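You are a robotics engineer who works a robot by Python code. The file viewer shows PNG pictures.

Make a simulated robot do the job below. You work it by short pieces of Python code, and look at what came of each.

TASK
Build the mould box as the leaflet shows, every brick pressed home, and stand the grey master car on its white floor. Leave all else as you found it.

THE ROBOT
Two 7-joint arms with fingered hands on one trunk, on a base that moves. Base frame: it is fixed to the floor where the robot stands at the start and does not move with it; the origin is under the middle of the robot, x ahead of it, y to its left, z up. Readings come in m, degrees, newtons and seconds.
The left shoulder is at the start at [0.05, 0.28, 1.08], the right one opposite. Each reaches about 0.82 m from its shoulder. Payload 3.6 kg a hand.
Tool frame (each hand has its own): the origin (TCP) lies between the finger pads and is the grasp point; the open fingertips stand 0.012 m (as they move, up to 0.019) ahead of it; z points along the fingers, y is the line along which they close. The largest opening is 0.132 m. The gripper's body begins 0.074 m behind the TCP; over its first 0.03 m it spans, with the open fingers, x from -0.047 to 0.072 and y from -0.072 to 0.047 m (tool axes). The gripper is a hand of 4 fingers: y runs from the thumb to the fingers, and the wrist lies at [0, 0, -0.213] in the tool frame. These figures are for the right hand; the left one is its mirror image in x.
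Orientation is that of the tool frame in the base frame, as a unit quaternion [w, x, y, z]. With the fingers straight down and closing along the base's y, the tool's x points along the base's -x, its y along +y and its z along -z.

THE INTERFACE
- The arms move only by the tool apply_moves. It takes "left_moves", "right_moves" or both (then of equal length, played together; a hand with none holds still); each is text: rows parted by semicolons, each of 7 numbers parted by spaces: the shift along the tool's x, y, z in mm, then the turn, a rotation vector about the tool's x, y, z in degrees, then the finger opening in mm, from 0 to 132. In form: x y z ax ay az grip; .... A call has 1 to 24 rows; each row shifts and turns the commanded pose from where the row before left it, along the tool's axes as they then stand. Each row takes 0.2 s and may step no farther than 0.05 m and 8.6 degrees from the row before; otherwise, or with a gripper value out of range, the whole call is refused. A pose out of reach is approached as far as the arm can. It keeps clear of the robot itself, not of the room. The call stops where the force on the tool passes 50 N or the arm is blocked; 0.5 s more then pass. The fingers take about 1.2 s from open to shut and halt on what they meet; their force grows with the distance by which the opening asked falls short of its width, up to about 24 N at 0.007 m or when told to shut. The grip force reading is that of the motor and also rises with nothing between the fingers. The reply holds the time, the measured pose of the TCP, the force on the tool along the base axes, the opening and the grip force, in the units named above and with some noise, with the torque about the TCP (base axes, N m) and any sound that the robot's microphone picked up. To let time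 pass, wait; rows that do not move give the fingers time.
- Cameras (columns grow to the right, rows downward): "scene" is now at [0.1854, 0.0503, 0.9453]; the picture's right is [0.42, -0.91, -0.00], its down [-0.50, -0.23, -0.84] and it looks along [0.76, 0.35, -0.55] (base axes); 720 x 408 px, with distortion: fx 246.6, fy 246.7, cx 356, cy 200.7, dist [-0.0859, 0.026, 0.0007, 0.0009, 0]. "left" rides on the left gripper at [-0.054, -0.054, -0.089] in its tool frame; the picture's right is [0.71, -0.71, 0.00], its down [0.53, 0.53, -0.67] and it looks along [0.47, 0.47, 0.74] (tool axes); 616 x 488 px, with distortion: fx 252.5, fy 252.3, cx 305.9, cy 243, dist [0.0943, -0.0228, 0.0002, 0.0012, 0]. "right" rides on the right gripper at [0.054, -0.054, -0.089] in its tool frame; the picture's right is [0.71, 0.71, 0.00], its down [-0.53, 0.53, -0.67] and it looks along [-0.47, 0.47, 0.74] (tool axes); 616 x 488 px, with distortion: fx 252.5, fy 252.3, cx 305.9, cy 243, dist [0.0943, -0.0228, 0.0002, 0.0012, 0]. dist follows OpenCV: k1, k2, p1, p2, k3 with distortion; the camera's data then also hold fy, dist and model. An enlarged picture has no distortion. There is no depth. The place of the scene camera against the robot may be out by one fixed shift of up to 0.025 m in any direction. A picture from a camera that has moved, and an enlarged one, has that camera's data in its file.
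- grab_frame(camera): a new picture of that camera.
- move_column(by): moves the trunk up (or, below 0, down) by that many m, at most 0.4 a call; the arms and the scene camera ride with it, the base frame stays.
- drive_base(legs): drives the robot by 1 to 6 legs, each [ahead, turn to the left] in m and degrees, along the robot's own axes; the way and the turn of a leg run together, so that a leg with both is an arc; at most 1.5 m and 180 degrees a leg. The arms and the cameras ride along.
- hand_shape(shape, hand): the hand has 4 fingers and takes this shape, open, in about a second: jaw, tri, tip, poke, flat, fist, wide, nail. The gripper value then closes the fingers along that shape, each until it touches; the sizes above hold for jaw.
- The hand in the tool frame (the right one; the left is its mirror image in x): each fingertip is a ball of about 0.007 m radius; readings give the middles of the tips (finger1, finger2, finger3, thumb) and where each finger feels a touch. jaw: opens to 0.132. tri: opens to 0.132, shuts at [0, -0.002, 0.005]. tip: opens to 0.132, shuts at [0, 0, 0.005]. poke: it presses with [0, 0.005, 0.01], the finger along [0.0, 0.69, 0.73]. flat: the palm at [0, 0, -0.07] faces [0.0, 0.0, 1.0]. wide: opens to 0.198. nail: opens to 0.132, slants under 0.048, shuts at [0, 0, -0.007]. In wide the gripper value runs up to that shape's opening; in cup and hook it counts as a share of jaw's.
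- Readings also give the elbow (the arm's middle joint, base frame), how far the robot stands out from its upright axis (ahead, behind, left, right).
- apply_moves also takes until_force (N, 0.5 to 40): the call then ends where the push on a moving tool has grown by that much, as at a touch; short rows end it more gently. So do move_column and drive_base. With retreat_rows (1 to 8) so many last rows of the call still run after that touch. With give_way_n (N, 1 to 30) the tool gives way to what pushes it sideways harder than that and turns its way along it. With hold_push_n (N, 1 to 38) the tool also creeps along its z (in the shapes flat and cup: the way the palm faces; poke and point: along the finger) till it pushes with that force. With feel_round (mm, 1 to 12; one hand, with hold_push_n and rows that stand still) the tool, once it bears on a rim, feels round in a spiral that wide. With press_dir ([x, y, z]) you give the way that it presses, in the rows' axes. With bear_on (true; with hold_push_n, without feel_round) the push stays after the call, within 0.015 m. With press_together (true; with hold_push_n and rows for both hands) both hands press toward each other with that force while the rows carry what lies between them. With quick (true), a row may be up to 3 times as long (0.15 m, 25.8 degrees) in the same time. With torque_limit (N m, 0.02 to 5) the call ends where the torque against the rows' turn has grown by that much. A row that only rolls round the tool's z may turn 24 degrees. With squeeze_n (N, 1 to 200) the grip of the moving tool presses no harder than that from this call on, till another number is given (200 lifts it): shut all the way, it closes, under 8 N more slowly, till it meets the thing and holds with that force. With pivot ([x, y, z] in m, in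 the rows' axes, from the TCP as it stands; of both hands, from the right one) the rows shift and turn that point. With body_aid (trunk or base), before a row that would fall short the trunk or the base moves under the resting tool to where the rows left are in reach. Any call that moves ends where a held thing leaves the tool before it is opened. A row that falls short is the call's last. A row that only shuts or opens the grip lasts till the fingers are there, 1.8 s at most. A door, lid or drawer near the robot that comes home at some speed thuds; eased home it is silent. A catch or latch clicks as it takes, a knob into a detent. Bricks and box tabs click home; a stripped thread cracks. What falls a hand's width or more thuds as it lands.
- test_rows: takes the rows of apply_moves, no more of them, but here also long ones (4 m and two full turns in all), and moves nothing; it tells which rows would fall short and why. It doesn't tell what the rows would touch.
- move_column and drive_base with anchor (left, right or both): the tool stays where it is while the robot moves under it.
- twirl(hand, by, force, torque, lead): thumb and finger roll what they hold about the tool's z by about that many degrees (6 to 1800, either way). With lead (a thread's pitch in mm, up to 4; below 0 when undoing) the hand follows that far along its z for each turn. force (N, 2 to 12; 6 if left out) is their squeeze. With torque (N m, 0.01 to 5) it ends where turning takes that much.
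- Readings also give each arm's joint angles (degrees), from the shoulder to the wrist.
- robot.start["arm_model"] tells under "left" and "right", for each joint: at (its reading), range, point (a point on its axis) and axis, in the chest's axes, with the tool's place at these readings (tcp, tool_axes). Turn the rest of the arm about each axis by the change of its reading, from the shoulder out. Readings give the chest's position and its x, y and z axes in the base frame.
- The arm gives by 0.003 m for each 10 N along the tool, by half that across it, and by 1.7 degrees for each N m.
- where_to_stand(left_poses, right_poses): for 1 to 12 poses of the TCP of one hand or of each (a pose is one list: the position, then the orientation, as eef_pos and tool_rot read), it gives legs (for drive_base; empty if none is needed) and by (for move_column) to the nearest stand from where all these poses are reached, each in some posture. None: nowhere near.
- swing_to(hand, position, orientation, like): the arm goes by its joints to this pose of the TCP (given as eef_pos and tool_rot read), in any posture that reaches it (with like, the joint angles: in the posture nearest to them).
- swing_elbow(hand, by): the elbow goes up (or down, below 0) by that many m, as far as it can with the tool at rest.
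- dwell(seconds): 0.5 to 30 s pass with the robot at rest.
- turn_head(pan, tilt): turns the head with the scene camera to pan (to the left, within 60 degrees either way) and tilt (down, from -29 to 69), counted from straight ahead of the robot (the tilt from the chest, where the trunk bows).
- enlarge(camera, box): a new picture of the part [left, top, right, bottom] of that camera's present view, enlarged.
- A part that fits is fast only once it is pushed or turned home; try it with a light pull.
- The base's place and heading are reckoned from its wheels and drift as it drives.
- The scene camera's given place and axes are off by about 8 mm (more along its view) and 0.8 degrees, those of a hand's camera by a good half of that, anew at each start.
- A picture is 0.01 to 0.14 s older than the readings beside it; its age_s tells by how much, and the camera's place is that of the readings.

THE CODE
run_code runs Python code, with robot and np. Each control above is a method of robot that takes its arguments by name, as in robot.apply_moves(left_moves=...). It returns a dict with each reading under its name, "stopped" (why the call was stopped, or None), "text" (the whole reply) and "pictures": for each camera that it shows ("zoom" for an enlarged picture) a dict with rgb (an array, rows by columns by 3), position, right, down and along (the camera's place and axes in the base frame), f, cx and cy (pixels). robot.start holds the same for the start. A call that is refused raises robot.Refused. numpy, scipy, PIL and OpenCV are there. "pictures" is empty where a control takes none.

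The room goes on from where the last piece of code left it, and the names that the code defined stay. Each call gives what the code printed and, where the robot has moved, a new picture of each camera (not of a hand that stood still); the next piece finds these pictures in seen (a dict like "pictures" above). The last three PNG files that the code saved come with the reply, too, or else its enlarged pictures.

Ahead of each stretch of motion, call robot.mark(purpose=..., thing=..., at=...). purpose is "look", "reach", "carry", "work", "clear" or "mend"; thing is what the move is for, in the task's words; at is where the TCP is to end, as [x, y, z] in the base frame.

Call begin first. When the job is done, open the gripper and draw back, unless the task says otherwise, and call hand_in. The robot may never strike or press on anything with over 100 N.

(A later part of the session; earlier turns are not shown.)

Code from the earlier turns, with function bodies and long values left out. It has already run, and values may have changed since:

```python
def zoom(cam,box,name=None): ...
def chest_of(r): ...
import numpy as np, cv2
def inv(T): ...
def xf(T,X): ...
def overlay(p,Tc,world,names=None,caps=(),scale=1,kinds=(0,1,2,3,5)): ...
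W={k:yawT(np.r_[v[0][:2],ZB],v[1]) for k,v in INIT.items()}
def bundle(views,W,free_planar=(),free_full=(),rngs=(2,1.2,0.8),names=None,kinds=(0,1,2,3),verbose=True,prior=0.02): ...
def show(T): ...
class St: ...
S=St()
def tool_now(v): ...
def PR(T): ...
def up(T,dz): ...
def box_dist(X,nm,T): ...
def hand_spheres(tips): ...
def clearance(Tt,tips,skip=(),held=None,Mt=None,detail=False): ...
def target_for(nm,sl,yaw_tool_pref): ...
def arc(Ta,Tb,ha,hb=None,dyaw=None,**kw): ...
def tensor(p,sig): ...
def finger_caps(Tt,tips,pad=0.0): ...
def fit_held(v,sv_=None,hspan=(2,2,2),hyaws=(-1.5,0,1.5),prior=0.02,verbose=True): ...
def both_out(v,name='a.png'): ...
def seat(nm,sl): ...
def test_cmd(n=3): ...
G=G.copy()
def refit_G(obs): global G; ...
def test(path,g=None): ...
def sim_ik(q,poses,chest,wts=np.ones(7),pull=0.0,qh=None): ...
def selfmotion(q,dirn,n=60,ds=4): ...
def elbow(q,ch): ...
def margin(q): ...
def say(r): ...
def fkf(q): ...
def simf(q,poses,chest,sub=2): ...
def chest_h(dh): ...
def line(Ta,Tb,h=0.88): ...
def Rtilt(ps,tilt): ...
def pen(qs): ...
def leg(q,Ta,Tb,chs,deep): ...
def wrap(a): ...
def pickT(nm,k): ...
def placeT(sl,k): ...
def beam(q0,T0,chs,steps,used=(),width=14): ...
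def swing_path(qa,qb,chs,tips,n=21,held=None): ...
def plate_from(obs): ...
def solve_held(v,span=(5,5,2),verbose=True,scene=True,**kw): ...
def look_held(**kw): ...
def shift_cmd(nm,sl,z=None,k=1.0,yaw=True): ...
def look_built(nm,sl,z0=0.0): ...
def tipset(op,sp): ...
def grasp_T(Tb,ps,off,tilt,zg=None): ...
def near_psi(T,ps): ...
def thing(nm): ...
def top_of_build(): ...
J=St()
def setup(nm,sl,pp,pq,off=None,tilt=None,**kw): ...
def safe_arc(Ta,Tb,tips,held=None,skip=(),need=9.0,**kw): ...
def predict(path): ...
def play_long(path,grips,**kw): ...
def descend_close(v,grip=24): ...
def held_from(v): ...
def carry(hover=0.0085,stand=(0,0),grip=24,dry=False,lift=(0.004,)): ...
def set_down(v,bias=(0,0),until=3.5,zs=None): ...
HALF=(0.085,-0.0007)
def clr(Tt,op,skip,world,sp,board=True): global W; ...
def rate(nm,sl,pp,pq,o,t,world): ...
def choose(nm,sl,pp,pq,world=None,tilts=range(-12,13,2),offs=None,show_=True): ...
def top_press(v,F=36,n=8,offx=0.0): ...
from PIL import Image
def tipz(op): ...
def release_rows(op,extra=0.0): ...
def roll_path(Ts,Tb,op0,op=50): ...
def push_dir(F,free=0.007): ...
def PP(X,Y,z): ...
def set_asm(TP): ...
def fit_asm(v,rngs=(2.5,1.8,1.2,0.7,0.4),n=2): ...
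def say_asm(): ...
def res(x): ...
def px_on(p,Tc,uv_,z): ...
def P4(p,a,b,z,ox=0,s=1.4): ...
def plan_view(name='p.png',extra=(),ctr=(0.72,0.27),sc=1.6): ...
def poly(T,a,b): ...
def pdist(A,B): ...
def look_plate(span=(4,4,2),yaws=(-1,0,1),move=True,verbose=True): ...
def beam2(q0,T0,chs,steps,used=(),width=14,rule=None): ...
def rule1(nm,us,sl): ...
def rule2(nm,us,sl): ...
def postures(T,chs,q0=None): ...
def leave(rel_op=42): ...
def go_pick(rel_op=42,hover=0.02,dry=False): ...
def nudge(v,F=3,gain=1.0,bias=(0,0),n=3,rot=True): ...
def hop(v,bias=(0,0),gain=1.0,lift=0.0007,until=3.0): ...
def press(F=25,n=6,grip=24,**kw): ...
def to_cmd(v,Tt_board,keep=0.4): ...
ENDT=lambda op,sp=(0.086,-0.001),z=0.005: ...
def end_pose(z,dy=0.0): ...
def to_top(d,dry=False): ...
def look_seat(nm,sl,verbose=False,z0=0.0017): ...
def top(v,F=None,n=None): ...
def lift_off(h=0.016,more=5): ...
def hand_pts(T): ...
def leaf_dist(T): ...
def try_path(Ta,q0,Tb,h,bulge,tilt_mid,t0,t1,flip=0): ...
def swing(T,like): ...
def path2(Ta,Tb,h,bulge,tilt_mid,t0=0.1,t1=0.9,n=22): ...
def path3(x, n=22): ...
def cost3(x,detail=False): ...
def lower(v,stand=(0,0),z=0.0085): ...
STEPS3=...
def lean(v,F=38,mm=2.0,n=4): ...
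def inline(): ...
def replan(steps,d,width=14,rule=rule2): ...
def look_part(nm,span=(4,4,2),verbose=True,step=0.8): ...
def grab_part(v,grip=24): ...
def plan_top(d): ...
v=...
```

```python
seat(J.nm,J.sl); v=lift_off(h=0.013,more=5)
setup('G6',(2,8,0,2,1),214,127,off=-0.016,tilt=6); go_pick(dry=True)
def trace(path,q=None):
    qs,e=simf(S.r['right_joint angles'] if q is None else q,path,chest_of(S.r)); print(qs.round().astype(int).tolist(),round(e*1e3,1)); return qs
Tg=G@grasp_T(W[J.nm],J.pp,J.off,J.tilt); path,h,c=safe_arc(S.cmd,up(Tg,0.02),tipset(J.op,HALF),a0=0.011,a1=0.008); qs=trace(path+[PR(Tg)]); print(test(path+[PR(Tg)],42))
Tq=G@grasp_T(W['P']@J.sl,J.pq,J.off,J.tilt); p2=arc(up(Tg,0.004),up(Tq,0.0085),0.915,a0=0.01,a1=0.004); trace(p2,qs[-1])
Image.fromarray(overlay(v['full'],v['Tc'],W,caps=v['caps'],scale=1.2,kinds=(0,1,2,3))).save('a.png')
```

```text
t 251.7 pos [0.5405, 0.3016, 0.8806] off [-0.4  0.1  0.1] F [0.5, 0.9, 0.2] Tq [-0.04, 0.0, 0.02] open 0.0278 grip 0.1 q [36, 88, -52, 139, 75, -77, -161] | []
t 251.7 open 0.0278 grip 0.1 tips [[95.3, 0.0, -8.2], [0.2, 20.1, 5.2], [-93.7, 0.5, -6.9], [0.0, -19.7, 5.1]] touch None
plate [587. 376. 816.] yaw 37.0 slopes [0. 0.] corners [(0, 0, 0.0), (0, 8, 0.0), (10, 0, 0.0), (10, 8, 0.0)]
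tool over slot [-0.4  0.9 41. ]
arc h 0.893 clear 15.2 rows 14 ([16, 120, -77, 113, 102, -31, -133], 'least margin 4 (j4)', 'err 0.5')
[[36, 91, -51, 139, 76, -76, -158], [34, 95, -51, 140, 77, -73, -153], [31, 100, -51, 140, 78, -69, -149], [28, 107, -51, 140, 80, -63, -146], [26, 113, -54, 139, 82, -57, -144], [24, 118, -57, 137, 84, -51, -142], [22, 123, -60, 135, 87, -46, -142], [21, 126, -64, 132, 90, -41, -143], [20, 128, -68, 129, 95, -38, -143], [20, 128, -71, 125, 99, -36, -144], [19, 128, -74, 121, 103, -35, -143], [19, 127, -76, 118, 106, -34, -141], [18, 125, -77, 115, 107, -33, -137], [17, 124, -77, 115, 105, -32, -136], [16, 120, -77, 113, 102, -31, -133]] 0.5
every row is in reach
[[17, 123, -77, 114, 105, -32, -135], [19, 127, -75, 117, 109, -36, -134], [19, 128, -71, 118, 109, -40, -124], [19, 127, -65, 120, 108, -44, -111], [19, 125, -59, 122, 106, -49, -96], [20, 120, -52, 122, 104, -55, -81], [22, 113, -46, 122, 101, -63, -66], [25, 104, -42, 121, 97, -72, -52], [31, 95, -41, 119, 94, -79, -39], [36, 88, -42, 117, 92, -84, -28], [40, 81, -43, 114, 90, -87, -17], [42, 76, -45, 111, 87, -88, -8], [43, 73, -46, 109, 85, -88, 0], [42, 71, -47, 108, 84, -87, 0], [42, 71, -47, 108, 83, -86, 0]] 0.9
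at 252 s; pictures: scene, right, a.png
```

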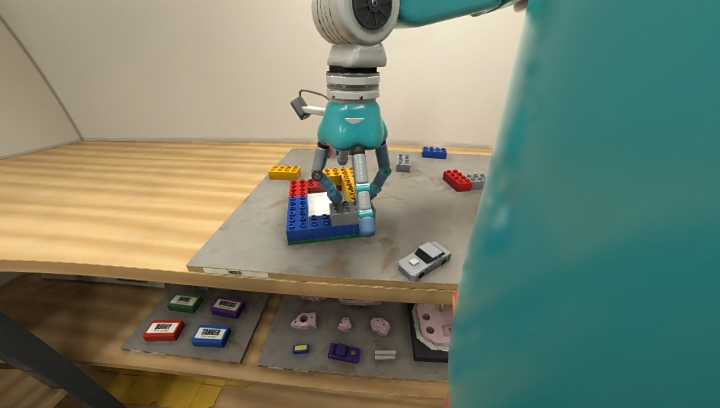

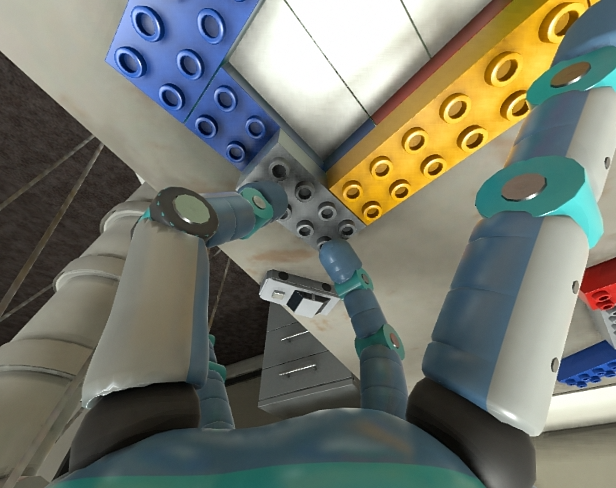

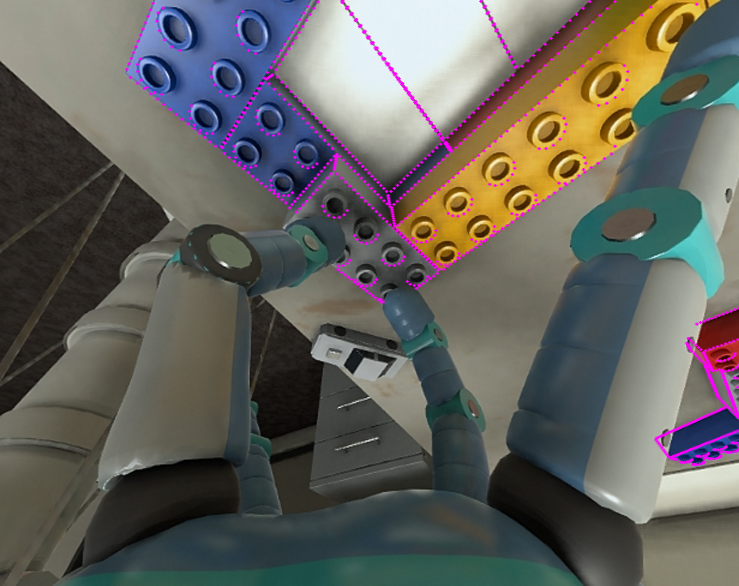

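```python
v=go_pick()
if v:
    u=dict(v,pics=[zoom('right',[0,0,616,420])],names=['R4c','B6b','R6b'],free=False); old={k:W[k].copy() for k in u['names']}
    bundle([u],W,free_planar=['R4c','B6b'],rngs=(2.2,1.2,.6),kinds=(0,1,2,3,4,6)); print([(k,show(inv(old[k])@W[k])) for k in old])
    print(rate(J.nm,J.slt,J.pp,J.pq,J.off*1e3,J.tilt,W))
    Image.fromarray(overlay(v['full'],v['Tc'],W,caps=v['caps'],scale=1.8,kinds=(0,1,2,3))).save('a.png')
```

```text
arc h 0.893 clear 15.2 rows 14 ([16, 120, -77, 113, 102, -31, -133], 'least margin 4 (j4)', 'err 0.5')
t 254.9 pos [0.8075, 0.1368, 0.8545] off [ 1.2  0.5 -0.2] F [-0.5, -0.1, 0.1] Tq [-0.01, -0.03, 0.02] open 0.0425 grip 0.1 q [16, 124, -76, 114, 106, -33, -136] | []
fit px: {'G6': (0.47, 443)}
G6 seen off by [1.3 0.2 0.7] yaw 0.04 in tool ([13.47, -0.18, 43.53], 'yaw -0.06', 'zaxis deg', [6.1, 0.23])
fit px: {'R4c': (0.19, 195), 'B6b': (0.35, 141)}
[('R4c', ([-0.0, 0.4, 0.0], [0.0, 0.0, 0.18])), ('B6b', ([-1.7, 0.2, 0.0], [0.0, 0.0, 0.33])), ('R6b', ([0.0, 0.0, 0.0], [0.0, 0.0, 0.0]))]
(12.899999999999999, {'pick': (3.1, 'B6b', 0), 'down': (9.8, 'R4a', 2), 'home': (6.4, 'R4a', 2), 'off': (7.5, 'R4a', 2)})
at 255 s; pictures: scene, right, a.png
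```

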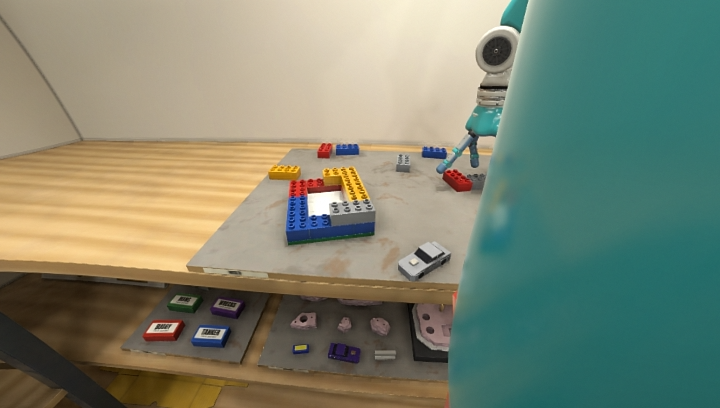

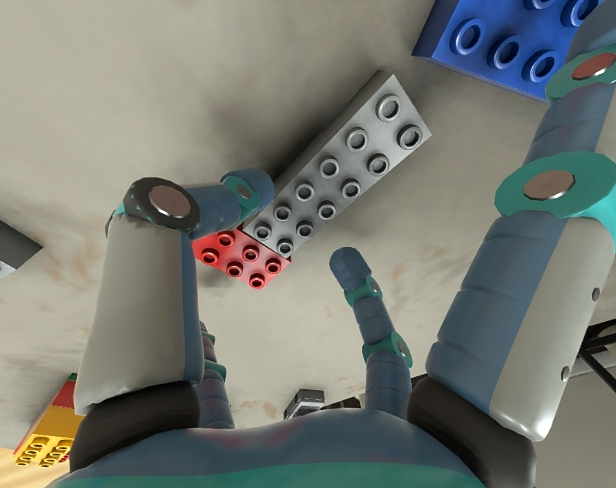

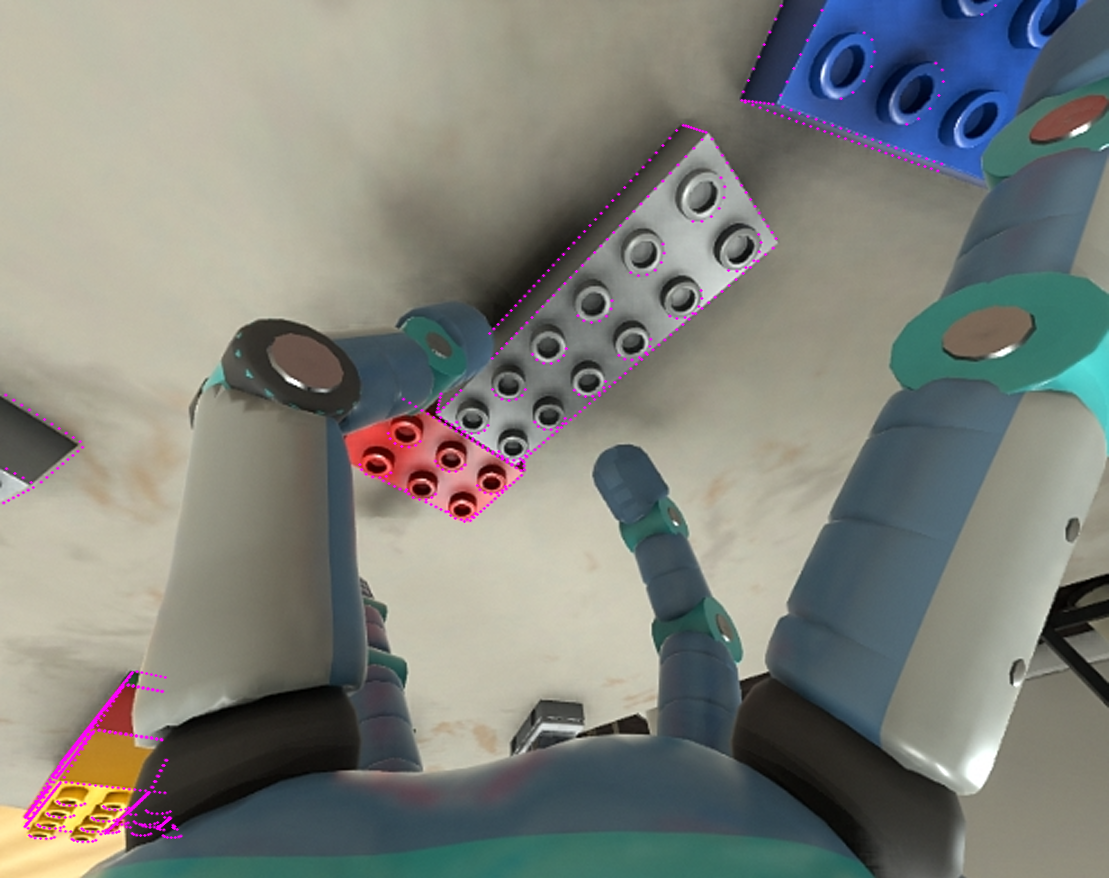

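```python
v=grab_part(v)
if v: v=carry(stand=(0,0),lift=(0.004,0.014))
```

```text
t 257.2 pos [0.8092, 0.1366, 0.8367] off [1.3 1.1 1.5] F [-0.8, 0.7, 0.3] Tq [0.0, 0.02, -0.01] open 0.0287 grip 15.9 q [15, 120, -76, 112, 103, -31, -134] | ['right_touch: [-, [0.0001, 0.016, 0.0044], -, [-0.0001, -0.0146, 0.0049]]']
t 257.2 open 0.0287 grip 15.9 tips [[89.5, -0.2, -3.0], [-0.3, 19.8, 3.9], [-88.2, -0.5, -2.2], [-0.9, -18.7, 5.2]] touch [None, [0.0001, 0.016, 0.0044], None, [-0.0001, -0.0146, 0.0049]]
fit px: {'G6': (0.55, 412)}
G6 seen off by [1.9 0.3 2.3] yaw 0.22 in tool ([12.98, 0.45, 23.38], 'yaw -0.23', 'zaxis deg', [6.24, 0.19])
arc h 0.904 clear 13.0 rows 17 ([40, 70, -48, 106, 81, -84, -1], 'least margin 19 (j2)', 'err 0.9')
t 260.8 pos [0.5544, 0.4157, 0.8665] off [ 0.4  1.  -1.7] F [-1.2, 0.6, -1.0] Tq [0.01, -0.01, 0.02] open 0.0287 grip 16.3 q [42, 72, -48, 107, 84, -85, -1] | ['right_touch: [-, [0.0001, 0.0162, 0.0039], -, [0.0003, -0.0142, 0.005]]']
t 260.8 open 0.0287 grip 16.3 tips [[75.3, -0.3, 2.8], [-0.3, 19.8, 3.9], [-76.0, 0.1, 3.8], [-0.9, -18.7, 5.2]] touch [None, [0.0001, 0.0162, 0.0039], None, [0.0003, -0.0142, 0.005]]
coarse [ 0. -1.  1.] 0.727 0.844
fit px: {'R4a': (0.28, 141), 'Y4b': (0.39, 150), 'R4d': (0.59, 19), 'B6a': (0.57, 206), 'T4b': (0.2, 91), 'T4c': (0.33, 80), 'T4a': (0.18, 140), 'Y6': (0.48, 153), 'B4c': (0.27, 45)}
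fit px: {'G6': (0.34, 826)}
held moved by ([-0.3, -0.0, -0.4], [-0.0, 1.37, -0.44])
vision-cmd ([1.4, 2.6, -2.2], [0.08, 0.12, 0.12]) in tool ([12.61, 0.45, 23.71], 'yaw 0.21', 'zaxis deg', [7.6, 0.18])
G6 vs slot: mm [2.98 1.19 5.98] yaw -0.32 tilt [-1.32 -0.14]
at 261 s; pictures: scene, right, a.png
```

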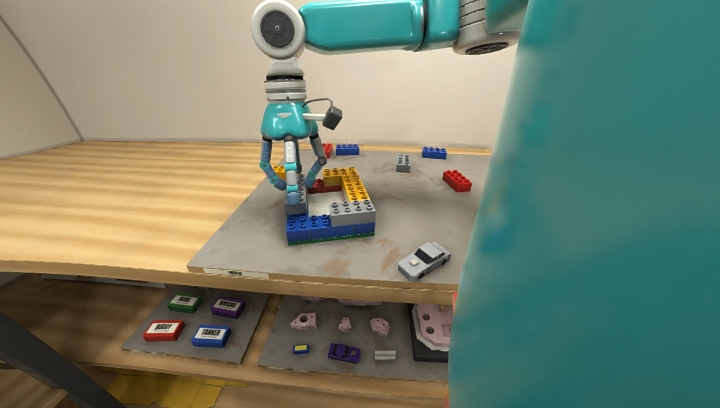

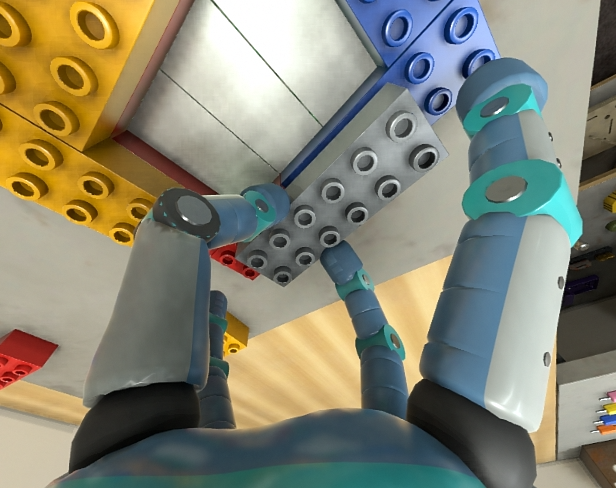

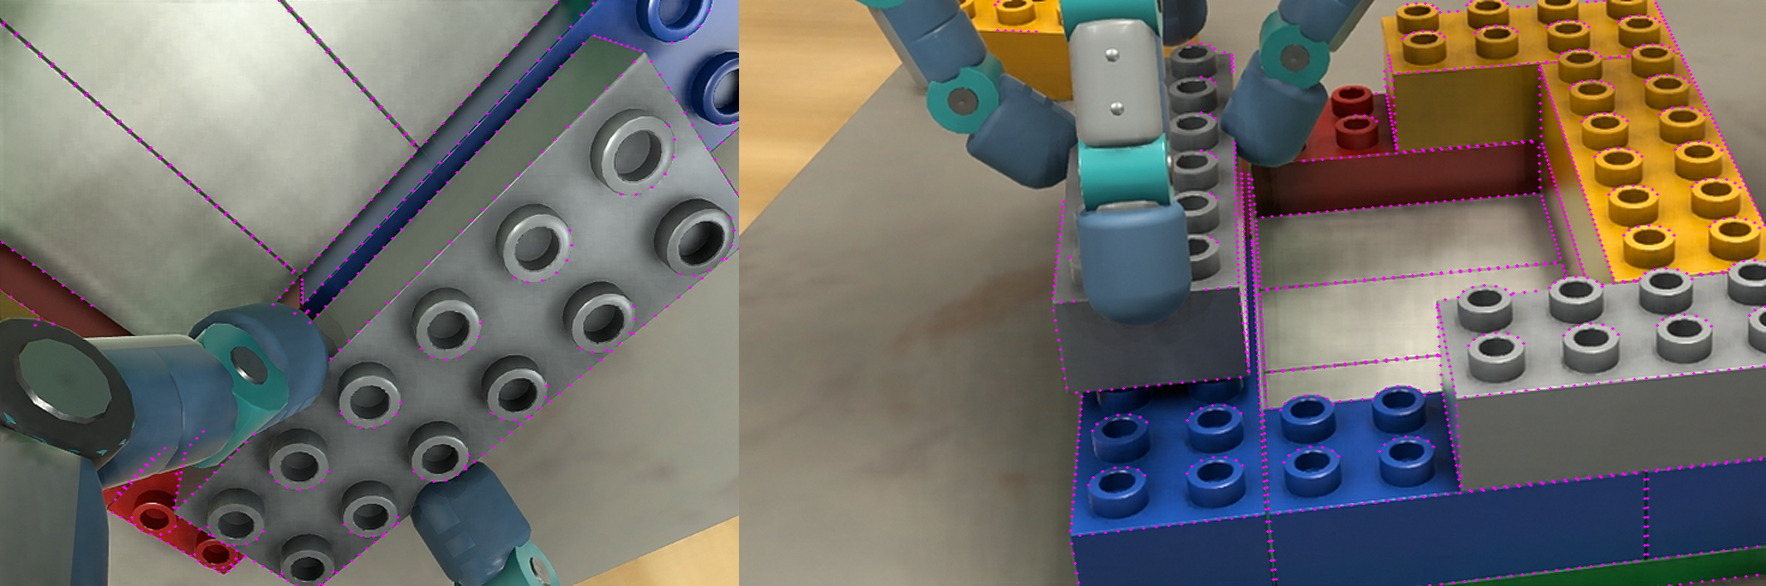

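```python
v=set_down(v,zs=[0.0062,0.0055,0.0043,0.003,0.0015,0.0]); both_out(v); print(inline())
```

```text
t 262.4 pos [0.5532, 0.414, 0.8633] off [0.2 1.  2.5] F [-0.4, 0.2, 2.4] Tq [0.0, 0.04, 0.02] open 0.0288 grip 16.4 q [42, 71, -48, 106, 85, -85, -2] | ['right_touch: [-, [0.0007, 0.0173, 0.0035], -, [0.0002, -0.0143, 0.0054]]', "stopped in row 6 (right hand): the force on the tool changed by as much as was asked; the commanded pose now lies on the row's line, as far along as the tool got"]
G6 vs slot: mm [ 0.07 -0.    3.56] yaw -0.09 tilt [0.05 0.12]
([12.71, 0.54, 23.45], 'yaw 0.17', 'zaxis deg', [7.55, 0.2])
True
at 262 s; pictures: scene, right, a.png
```

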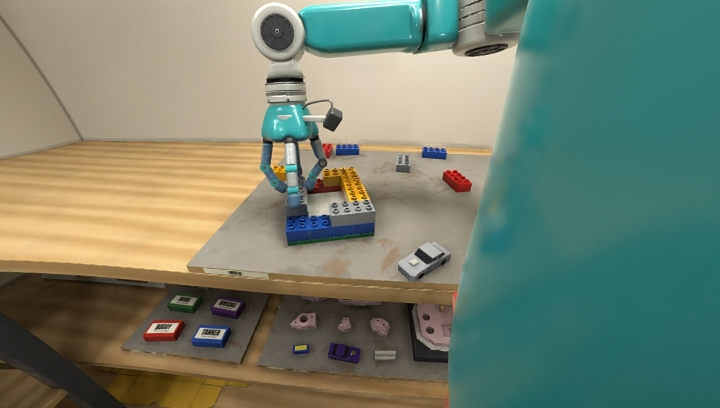

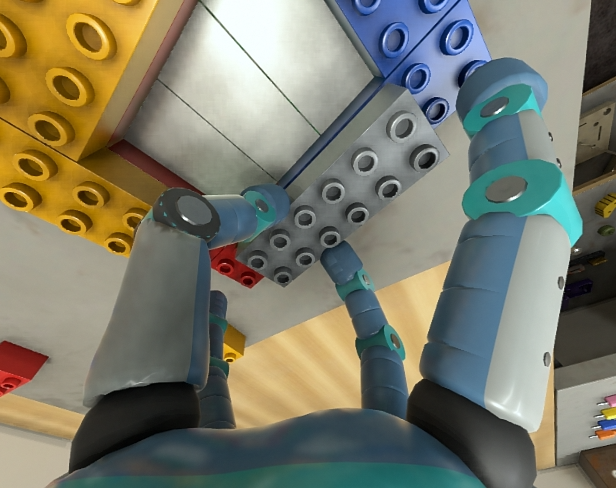

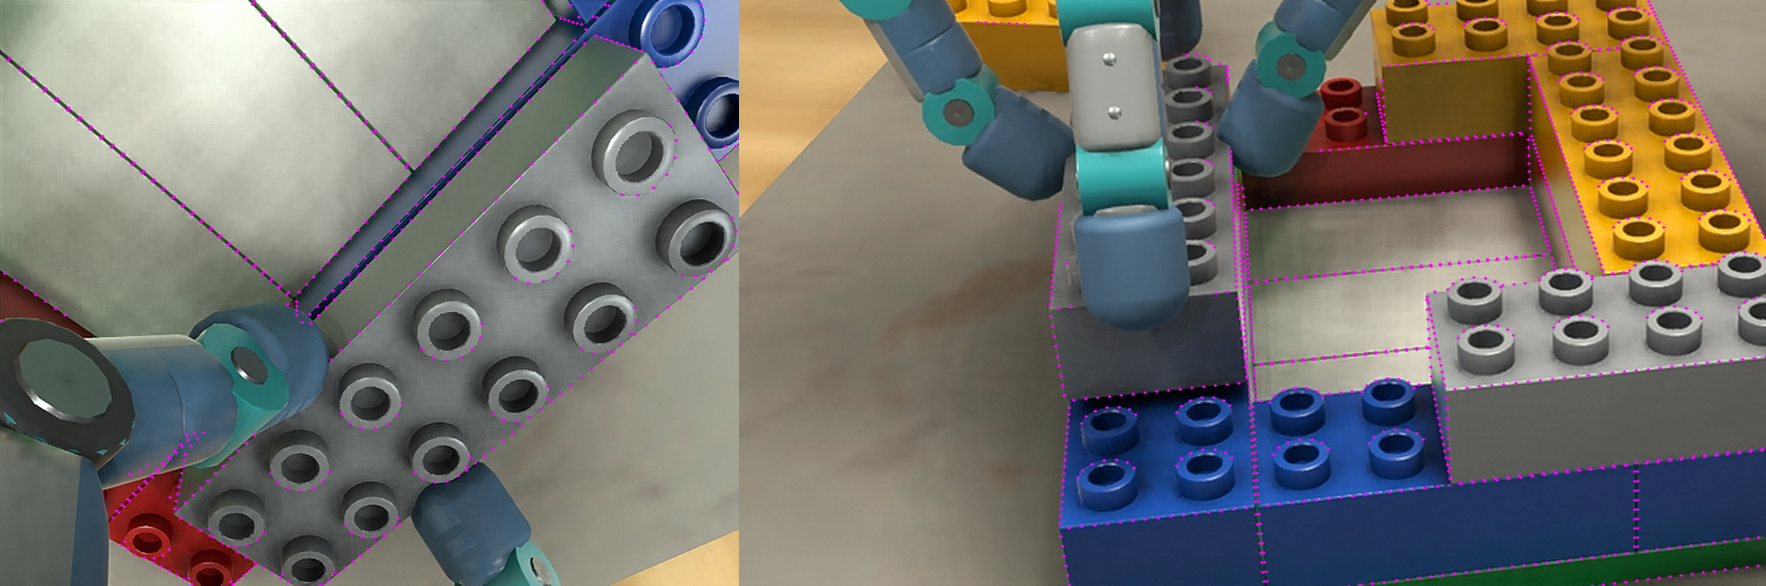

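```python
v=to_top(90)
if v and inline(): v=top(v)
both_out(v)
```

```text
top press psi -142.8 tilt 1.5 idle clear 1.2
([48, 73, -55, 115, 79, -85, -81], 'least margin 28 (j4)', 'err 0.1') [(4.9, 'G6'), (8.8, 'G6'), (12.2, 'G6'), (12.6, 'G6'), (12.3, 'G6'), (7.1, 'G6'), (5.6, 'G6'), (4.7, 'G6'), (4.7, 'G6')]
t 265.9 pos [0.5405, 0.4057, 0.8802] off [0.3 0.5 0.4] F [0.2, 0.4, -0.3] Tq [0.01, -0.03, 0.0] open 0.0538 grip 0.0 q [48, 73, -54, 115, 80, -86, -82] | []
G6 vs slot: mm [ 0.01 -0.04  3.49] yaw -0.00 tilt [0.04 0.35]
tool over slot [-0.   1.3 41.5]
t 266.7 pos [0.5423, 0.4064, 0.8753] off [1.2 1.8 0.7] F [-0.1, 0.1, 0.9] Tq [0.01, -0.02, 0.02] open 0.0538 grip 0.0 q [47, 73, -54, 115, 79, -85, -81] | ['right_touch: [-, -, -, [0.0041, -0.0363, 0.011]]']
t 268.8 pos [0.5411, 0.4044, 0.8689] off [-0.  -0.2 -5.7] F [-0.3, -1.9, 40.2] Tq [-0.17, 0.21, 0.0] open 0.0514 grip 0.0 q [46, 73, -54, 115, 77, -84, -81] | ['right_mean force: [-0.71, -1.05, 28.17]', 'right_touch: [-, [-0.0009, 0.0312, 0.0107], -, [-0.0018, -0.036, 0.0122]]', 'heard: click']
t 268.8 open 0.0514 grip 0.0 tips [[96.0, 0.7, -9.8], [0.3, 30.2, 4.4], [-95.3, 0.1, -8.8], [0.4, -33.3, 5.4]] touch [None, [-0.0009, 0.0312, 0.0107], None, [-0.0018, -0.036, 0.0122]]
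G6 vs slot: mm [-0.   -0.03 -0.05] yaw -0.03 tilt [-0.07  0.24]
tool over slot [-1.5  0.2 30.5]
at 269 s; pictures: scene, right, a.png
```

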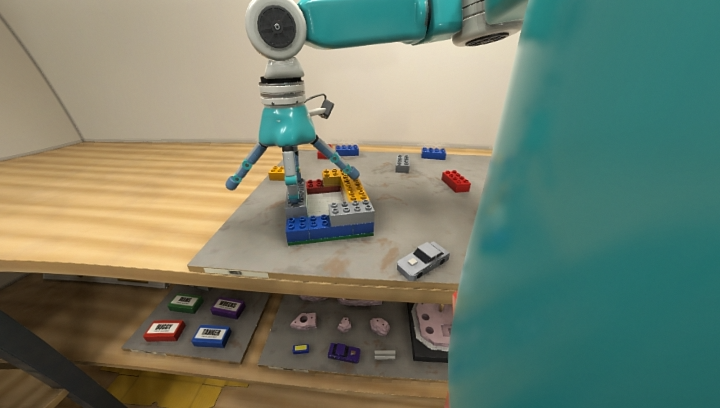

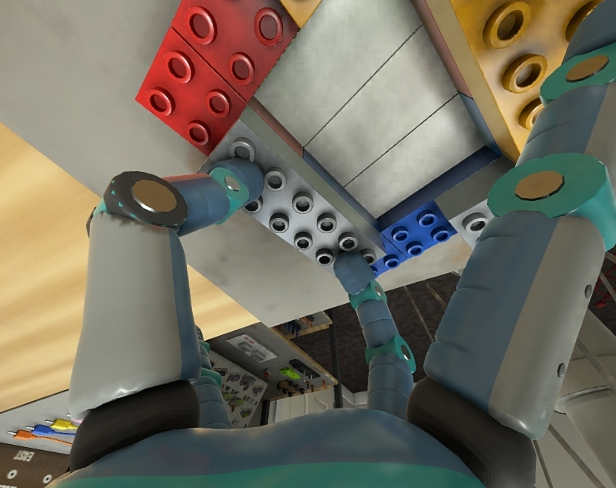

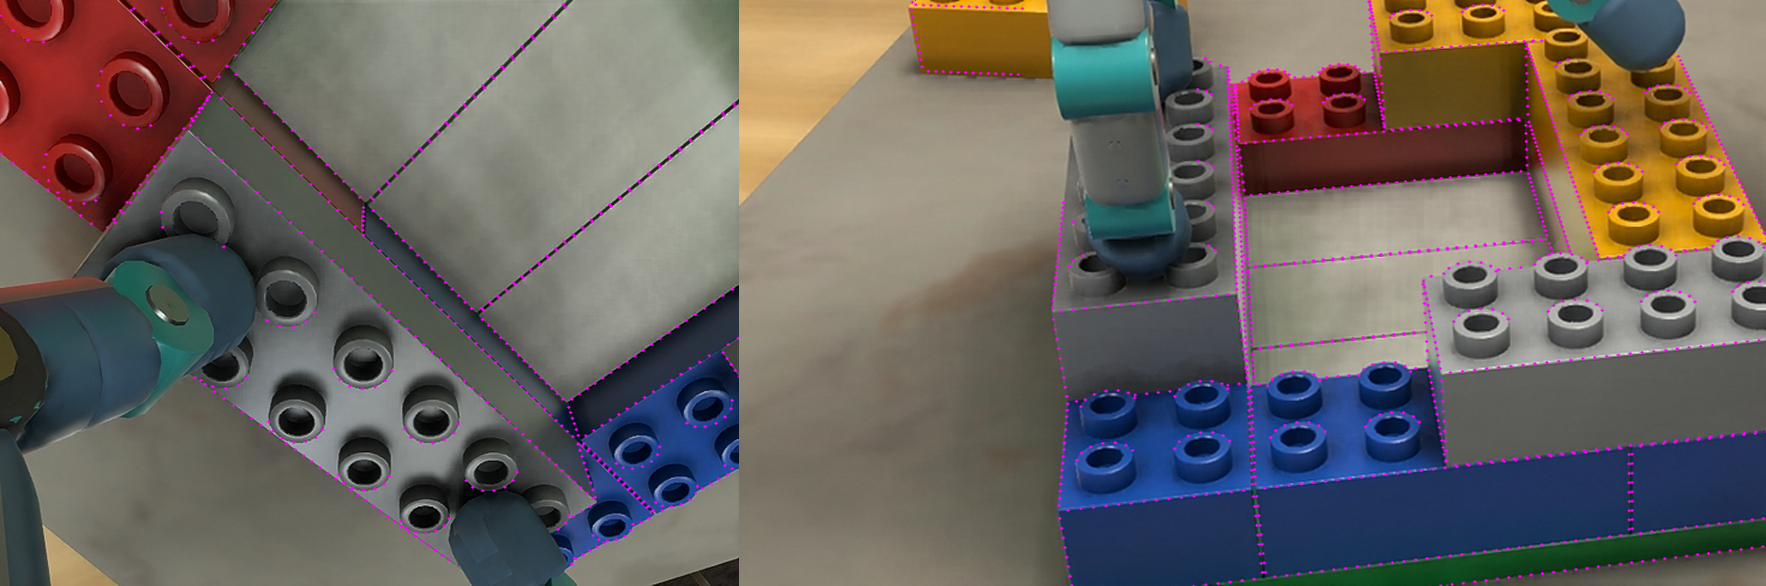

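```python
seat(J.nm,J.sl); v=lift_off(h=0.014,more=0)
for nm,sl,pp,pq in (('G4b',(0,2,0,4,1),106,38),('G4b',(0,2,0,4,1),106,218),('G4b',(0,2,0,4,1),286,218),('Y4a',(8,10,0,4,1),22,38),('Y4a',(8,10,0,4,1),202,218)):
    choose(nm,sl,pp,pq,offs=range(-22,23,2))
Image.fromarray(overlay(v['full'],v['Tc'],W,caps=v['caps'],scale=1.2,kinds=(0,1,2,3))).save('a.png')
b=replan(STEPS3[4:],0)
```

```text
t 269.9 pos [0.5418, 0.404, 0.8854] off [ 0.7 -0.4  0.5] F [-0.3, 0.1, -0.4] Tq [0.01, 0.01, 0.05] open 0.0548 grip 0.1 q [48, 74, -53, 116, 80, -86, -81] | []
t 269.9 open 0.0548 grip 0.1 tips [[96.0, 0.7, -9.8], [-0.1, 36.4, 5.9], [-95.3, 0.1, -8.8], [-0.8, -34.8, 4.8]] touch None
plate [585.9 372.7 816. ] yaw 36.8 slopes [0. 0.] corners [(0, 0, 0.0), (0, 8, 0.0), (10, 0, 0.0), (10, 8, 0.0)]
tool over slot [ 2.7 -0.1 47.2]
G4b (0, 2, 0, 4, 1) 105 397 off -22 tilt -10 score 12.2 {'pick': (4.3, 'board', 0), 'down': (4.5, 'Y4b', 3), 'home': (1.3, 'Y4b', 2), 'off': (2.6, 'Y4b', 2)}
G4b (0, 2, 0, 4, 1) 105 217 off 22 tilt 10 score 12.2 {'pick': (4.3, 'board', 0), 'down': (4.5, 'Y4b', 1), 'home': (1.3, 'Y4b', 0), 'off': (2.6, 'Y4b', 0)}
G4b (0, 2, 0, 4, 1) 285 217 off 22 tilt 10 score 12.2 {'pick': (4.3, 'board', 0), 'down': (4.5, 'Y4b', 1), 'home': (1.3, 'Y4b', 0), 'off': (2.6, 'Y4b', 0)}
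Y4a (8, 10, 0, 4, 1) 21 397 off -22 tilt -10 score 12.2 {'pick': (4.3, 'board', 0), 'down': (4.5, 'G4a', 1), 'home': (1.3, 'G4a', 2), 'off': (2.6, 'G4a', 2)}
Y4a (8, 10, 0, 4, 1) 201 217 off 22 tilt 10 score 12.2 {'pick': (4.3, 'board', 0), 'down': (4.5, 'G4a', 3), 'home': (1.3, 'G4a', 0), 'off': (2.6, 'G4a', 0)}
roll 0 [ 48.  74. -53. 116.  80. -86. -81.] 747
   (0, 2, 0, 4, 1) ('G4b', 106, 38, [23, 98, -55, 87, 102, -57, -26], [44, 76, -54, 104, 80, -79, 86], 15, 13, 'roll', 90)
   (8, 10, 0, 4, 1) ('Y4a', 22, 38, [54, 61, -57, 69, 80, -80, 81], [44, 74, -58, 129, 73, -82, 111], 13, 13, 'roll', 90)
   (0, 4, 6, 8, 2) ('R4c', 127, 128, [31, 117, -86, 112, 104, -33, -45], [44, 94, -61, 117, 87, -68, -6], 32, 42)
   (4, 10, 6, 8, 2) ('B6b', 154, 128, [51, 126, -126, 101, 135, -25, -122], [30, 92, -47, 133, 79, -73, 10], 31, 55, 'roll', 90)
   (0, 2, 2, 6, 2) ('B4b', -148, -142, [55, 60, -53, 25, 85, -78, -153], [41, 82, -51, 109, 83, -78, -96], 73, 26)
   (8, 10, 2, 6, 2) ('R4b', 113, -142, [56, 57, -52, 34, 76, -75, -41], [40, 81, -52, 134, 76, -81, -70], 39, 35)
   (6, 10, 0, 2, 2) ('B4d', -165, 128, [23, 95, -61, 59, 118, -60, -145], [45, 72, -54, 125, 76, -86, 18], 33, 50, 'roll', -90)
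   (0, 6, 0, 2, 2) ('R6b', 25, 128, [35, 115, -114, 81, 161, -35, -14], [48, 75, -56, 110, 81, -82, 3], 223, 54, 'roll', -90)
at 270 s; pictures: scene, right, a.png
```

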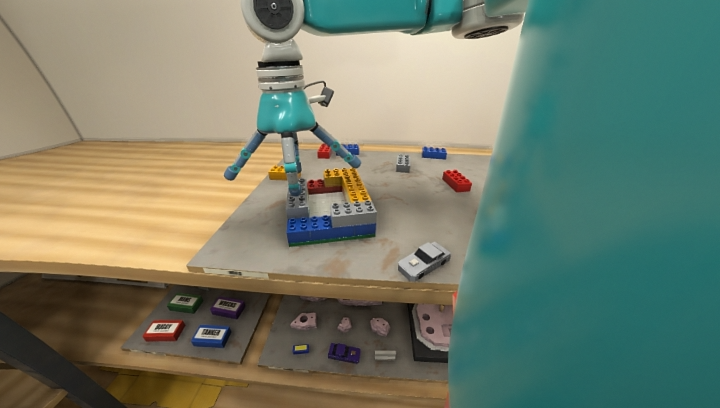

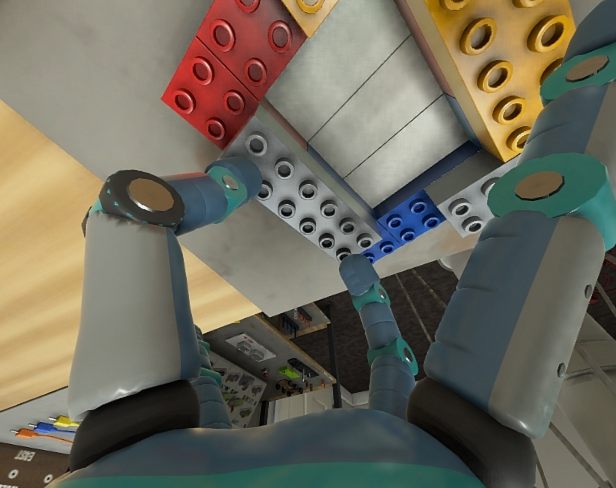

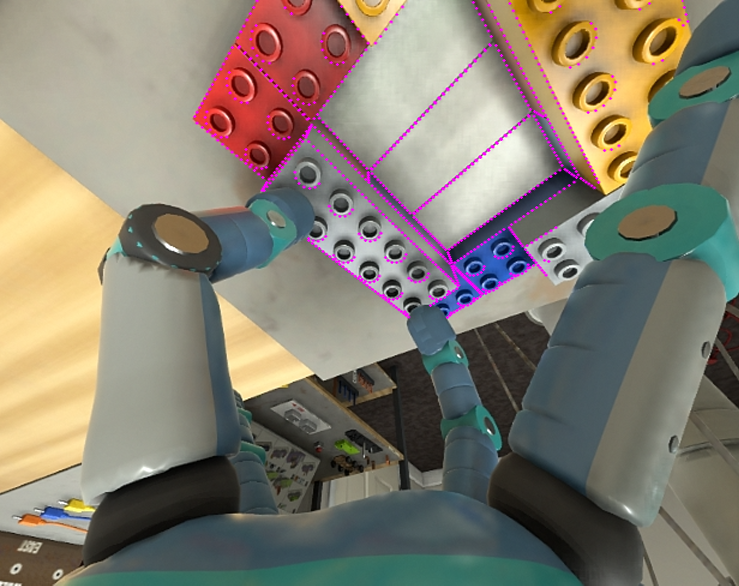

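```python
setup('G4b',(0,2,0,4,1),106,38,off=-0.015,tilt=-10)
for t in (-8,-9,-10): print(t,[(o,{k:x for k,x in rate(J.nm,J.slt,J.pp,J.pq,o,t,W)[1].items() if k in('pick','down','off')}) for o in (-13,-15,-18)])
go_pick(dry=True)
```

```text
-8 [(-13, {'pick': (7.5, 'board', 0), 'down': (1.3, 'Y4b', 2), 'off': (-1.7, 'Y4b', 2)}), (-15, {'pick': (7.5, 'board', 0), 'down': (1.4, 'Y4b', 2), 'off': (-1.5, 'Y4b', 2)}), (-18, {'pick': (7.5, 'board', 0), 'down': (1.9, 'Y4b', 2), 'off': (-0.8, 'Y4b', 2)})]
-9 [(-13, {'pick': (5.9, 'board', 0), 'down': (2.5, 'Y4b', 2), 'off': (-0.6, 'Y4b', 2)}), (-15, {'pick': (5.9, 'board', 0), 'down': (2.5, 'Y4b', 2), 'off': (-0.5, 'Y4b', 2)}), (-18, {'pick': (5.9, 'board', 0), 'down': (3.0, 'Y4b', 2), 'off': (0.1, 'Y4b', 2)})]
-10 [(-13, {'pick': (4.3, 'board', 0), 'down': (3.7, 'Y4b', 2), 'off': (0.6, 'Y4b', 2)}), (-15, {'pick': (4.3, 'board', 0), 'down': (3.8, 'Y4b', 2), 'off': (0.6, 'Y4b', 2)}), (-18, {'pick': (4.3, 'board', 0), 'down': (4.1, 'Y4b', 2), 'off': (1.1, 'Y4b', 2)})]
arc h 0.897 clear 18.9 rows 16 ([21, 99, -54, 93, 88, -52, -14], 'least margin 26 (j4)', 'err 0.3')
at 270 s; pictures: none, as the robot has not moved
```

```python
J.off=-0.014; J.tilt=-9
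v=go_pick()
if v: v=grab_part(v)
if v: v=carry(hover=0.0095,stand=(0.005,0.005))
```

```text
arc h 0.897 clear 18.9 rows 16 ([21, 99, -54, 92, 90, -53, -16], 'least margin 26 (j4)', 'err 0.3')
t 273.6 pos [0.8417, 0.315, 0.8563] off [ 1.6 -0.9  1.6] F [0.7, 1.3, -0.1] Tq [-0.01, 0.01, 0.01] open 0.0416 grip 0.1 q [20, 102, -51, 94, 92, -54, -16] | []
fit px: {'G4b': (0.29, 327)}
G4b seen off by [-0.3  2.6  0.7] yaw -0.08 in tool ([20.32, 2.88, 40.01], 'yaw -179.69', 'zaxis deg', [-8.95, -0.26])
t 275.8 pos [0.8404, 0.3182, 0.8349] off [ 0.7  0.4 -0.5] F [-0.8, 0.0, 0.6] Tq [0.03, -0.01, -0.02] open 0.0298 grip 20.6 q [20, 99, -52, 92, 90, -53, -15] | ['right_touch: [-, [0.0002, 0.0151, 0.0034], -, [0.0002, -0.0157, 0.0036]]']
t 275.8 open 0.0298 grip 20.6 tips [[88.1, 0.1, -2.7], [-0.5, 18.6, 4.5], [-88.0, -0.2, -3.6], [0.6, -19.0, 4.4]] touch [None, [0.0002, 0.0151, 0.0034], None, [0.0002, -0.0157, 0.0036]]
fit px: {'G4b': (0.81, 295)}
G4b seen off by [0.3 2.1 1.7] yaw 0.28 in tool ([17.43, -0.44, 19.25], 'yaw 179.52', 'zaxis deg', [-8.92, 0.21])
arc h 0.913 clear 16.5 rows 15 ([43, 69, -50, 99, 75, -91, 85], 'least margin 20 (j6)', 'err 0.5')
t 279.0 pos [0.612, 0.4247, 0.8682] off [ 1.3 -0.3 -0.9] F [0.0, -0.5, -0.3] Tq [-0.01, 0.02, 0.0] open 0.0299 grip 19.4 q [46, 71, -50, 101, 78, -93, 86] | ['right_touch: [-, [0.0002, 0.0151, 0.0043], -, [0.0002, -0.0158, 0.0042]]']
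t 279.0 open 0.0299 grip 19.4 tips [[79.5, 0.2, 2.5], [-0.5, 18.6, 4.5], [-75.5, 0.0, 3.7], [0.6, -19.0, 4.4]] touch [None, [0.0002, 0.0151, 0.0043], None, [0.0002, -0.0158, 0.0042]]
coarse [0. 3. 1.] 0.613 0.775
fit px: {'R4a': (0.33, 132), 'Y4b': (0.45, 382), 'P': (0.32, 45), 'G6': (0.51, 481), 'R4d': (0.41, 54), 'T4b': (0.12, 54), 'T4a': (0.1, 67), 'Y6': (0.52, 185), 'G4a': (0.25, 16), 'B4c': (0.13, 6), 'R6a': (0.29, 5), 'B6a': (0.93, 8), 'T4c': (0.19, 42)}
fit px: {'G4b': (0.29, 698)}
held moved by ([0.4, 0.2, -0.4], [0.09, -1.24, -0.41])
vision-cmd ([3.0, -0.6, -1.3], [-0.26, -0.3, 0.14]) in tool ([17.11, -0.23, 19.76], 'yaw 179.93', 'zaxis deg', [-7.69, 0.12])
G4b vs slot: mm [ 2.19 -7.21  7.62] yaw -0.28 tilt [1.62 0.16]
at 279 s; pictures: scene, right, a.png
```

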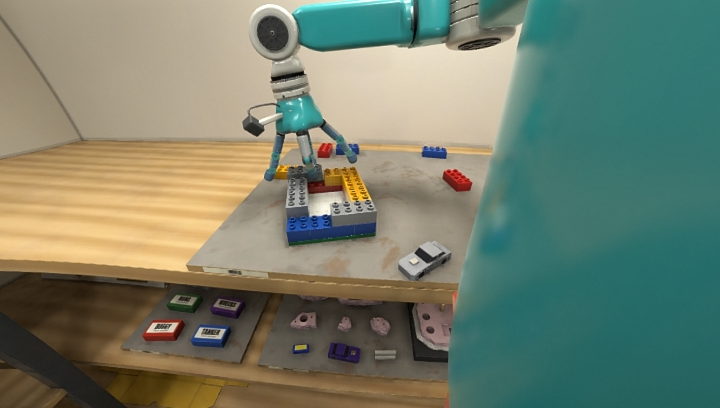

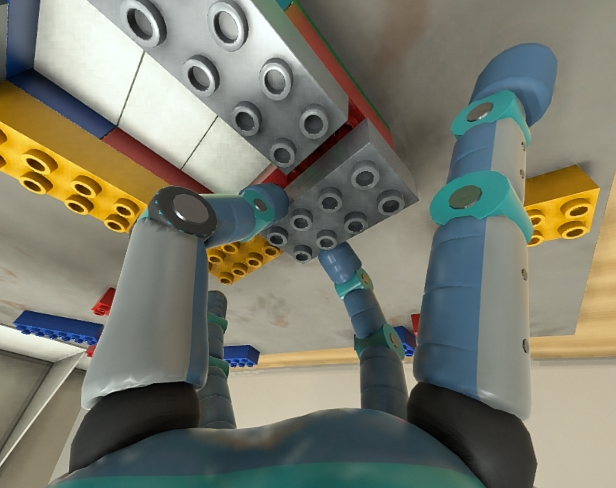

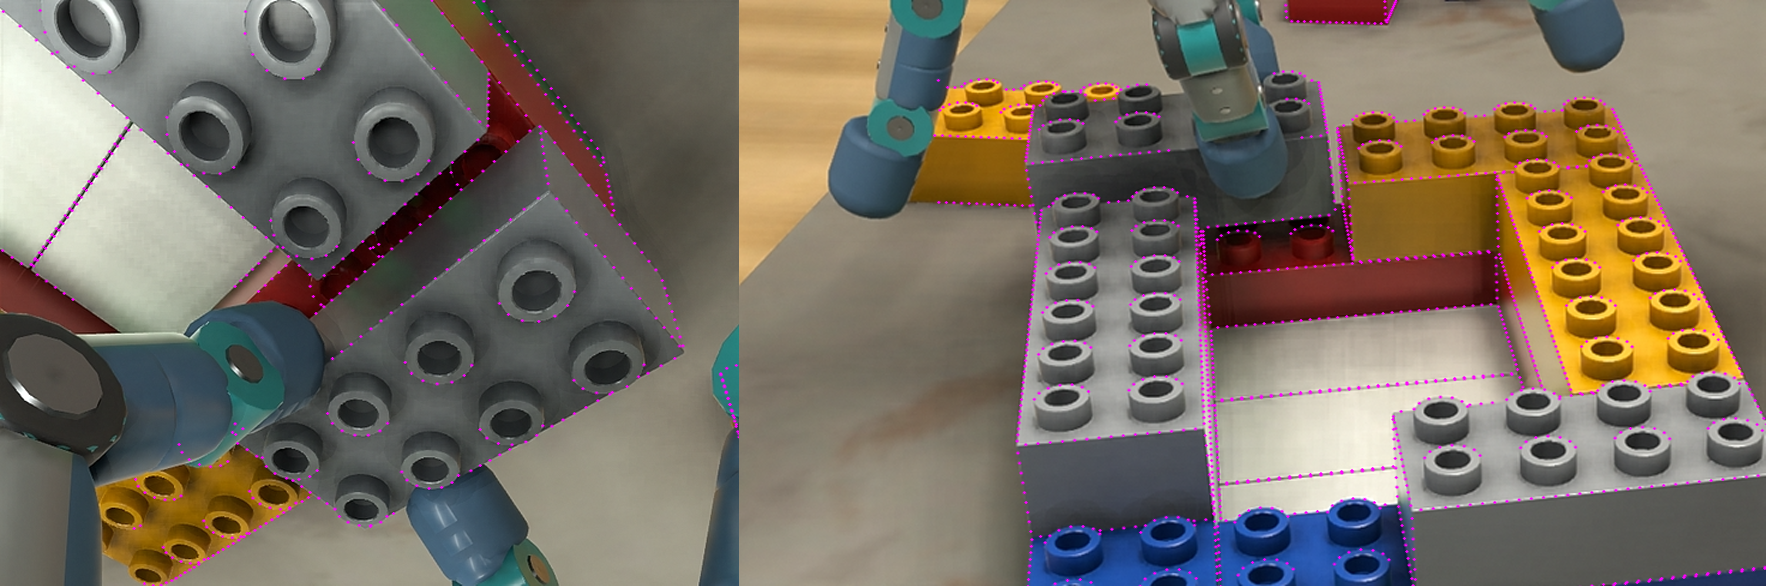

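```python
Tt=target_for(J.nm,J.sl,J.pq); print(clearance(up(Tt,0.0034),np.array(S.r['right_fingertips']),skip=[J.nm],detail=True), clearance(tool_now(v),np.array(S.r['right_fingertips']),skip=[J.nm],detail=True))
print(np.round(xf(inv(W['Y4b'])@up(Tt,0.0034),np.array(S.r['right_fingertips'][2]))*1e3,1))
```

```text
[(2.2, 'Y4b', 2), (7.1, 'G6', 3), (11.5, 'R4d', 3)] [(6.7, 'G6', 3), (8.3, 'Y4b', 2), (14.4, 'R4d', 3)]
[-25.6  -0.1  31.7]
at 279 s; pictures: none, as the robot has not moved
```

```python
v=set_down(v,bias=(0.2,0.2)); both_out(v); print(inline())
```

```text
t 281.1 pos [0.6083, 0.4193, 0.8634] off [0.7 0.7 2.9] F [-1.2, 0.6, 2.3] Tq [0.0, -0.03, 0.03] open 0.0299 grip 20.5 q [44, 72, -50, 103, 78, -91, 87] | ['right_touch: [-, [0.0004, 0.0161, 0.0042], -, [0.0004, -0.0162, 0.0031]]', "stopped in row 7 (right hand): the force on the tool changed by as much as was asked; the commanded pose now lies on the row's line, as far along as the tool got"]
G4b vs slot: mm [-0.02 -0.01  3.28] yaw -0.02 tilt [-0.34  0.28]
([17.13, -0.32, 19.46], 'yaw 179.74', 'zaxis deg', [-7.82, 0.0])
True
at 281 s; pictures: scene, right, a.png
```

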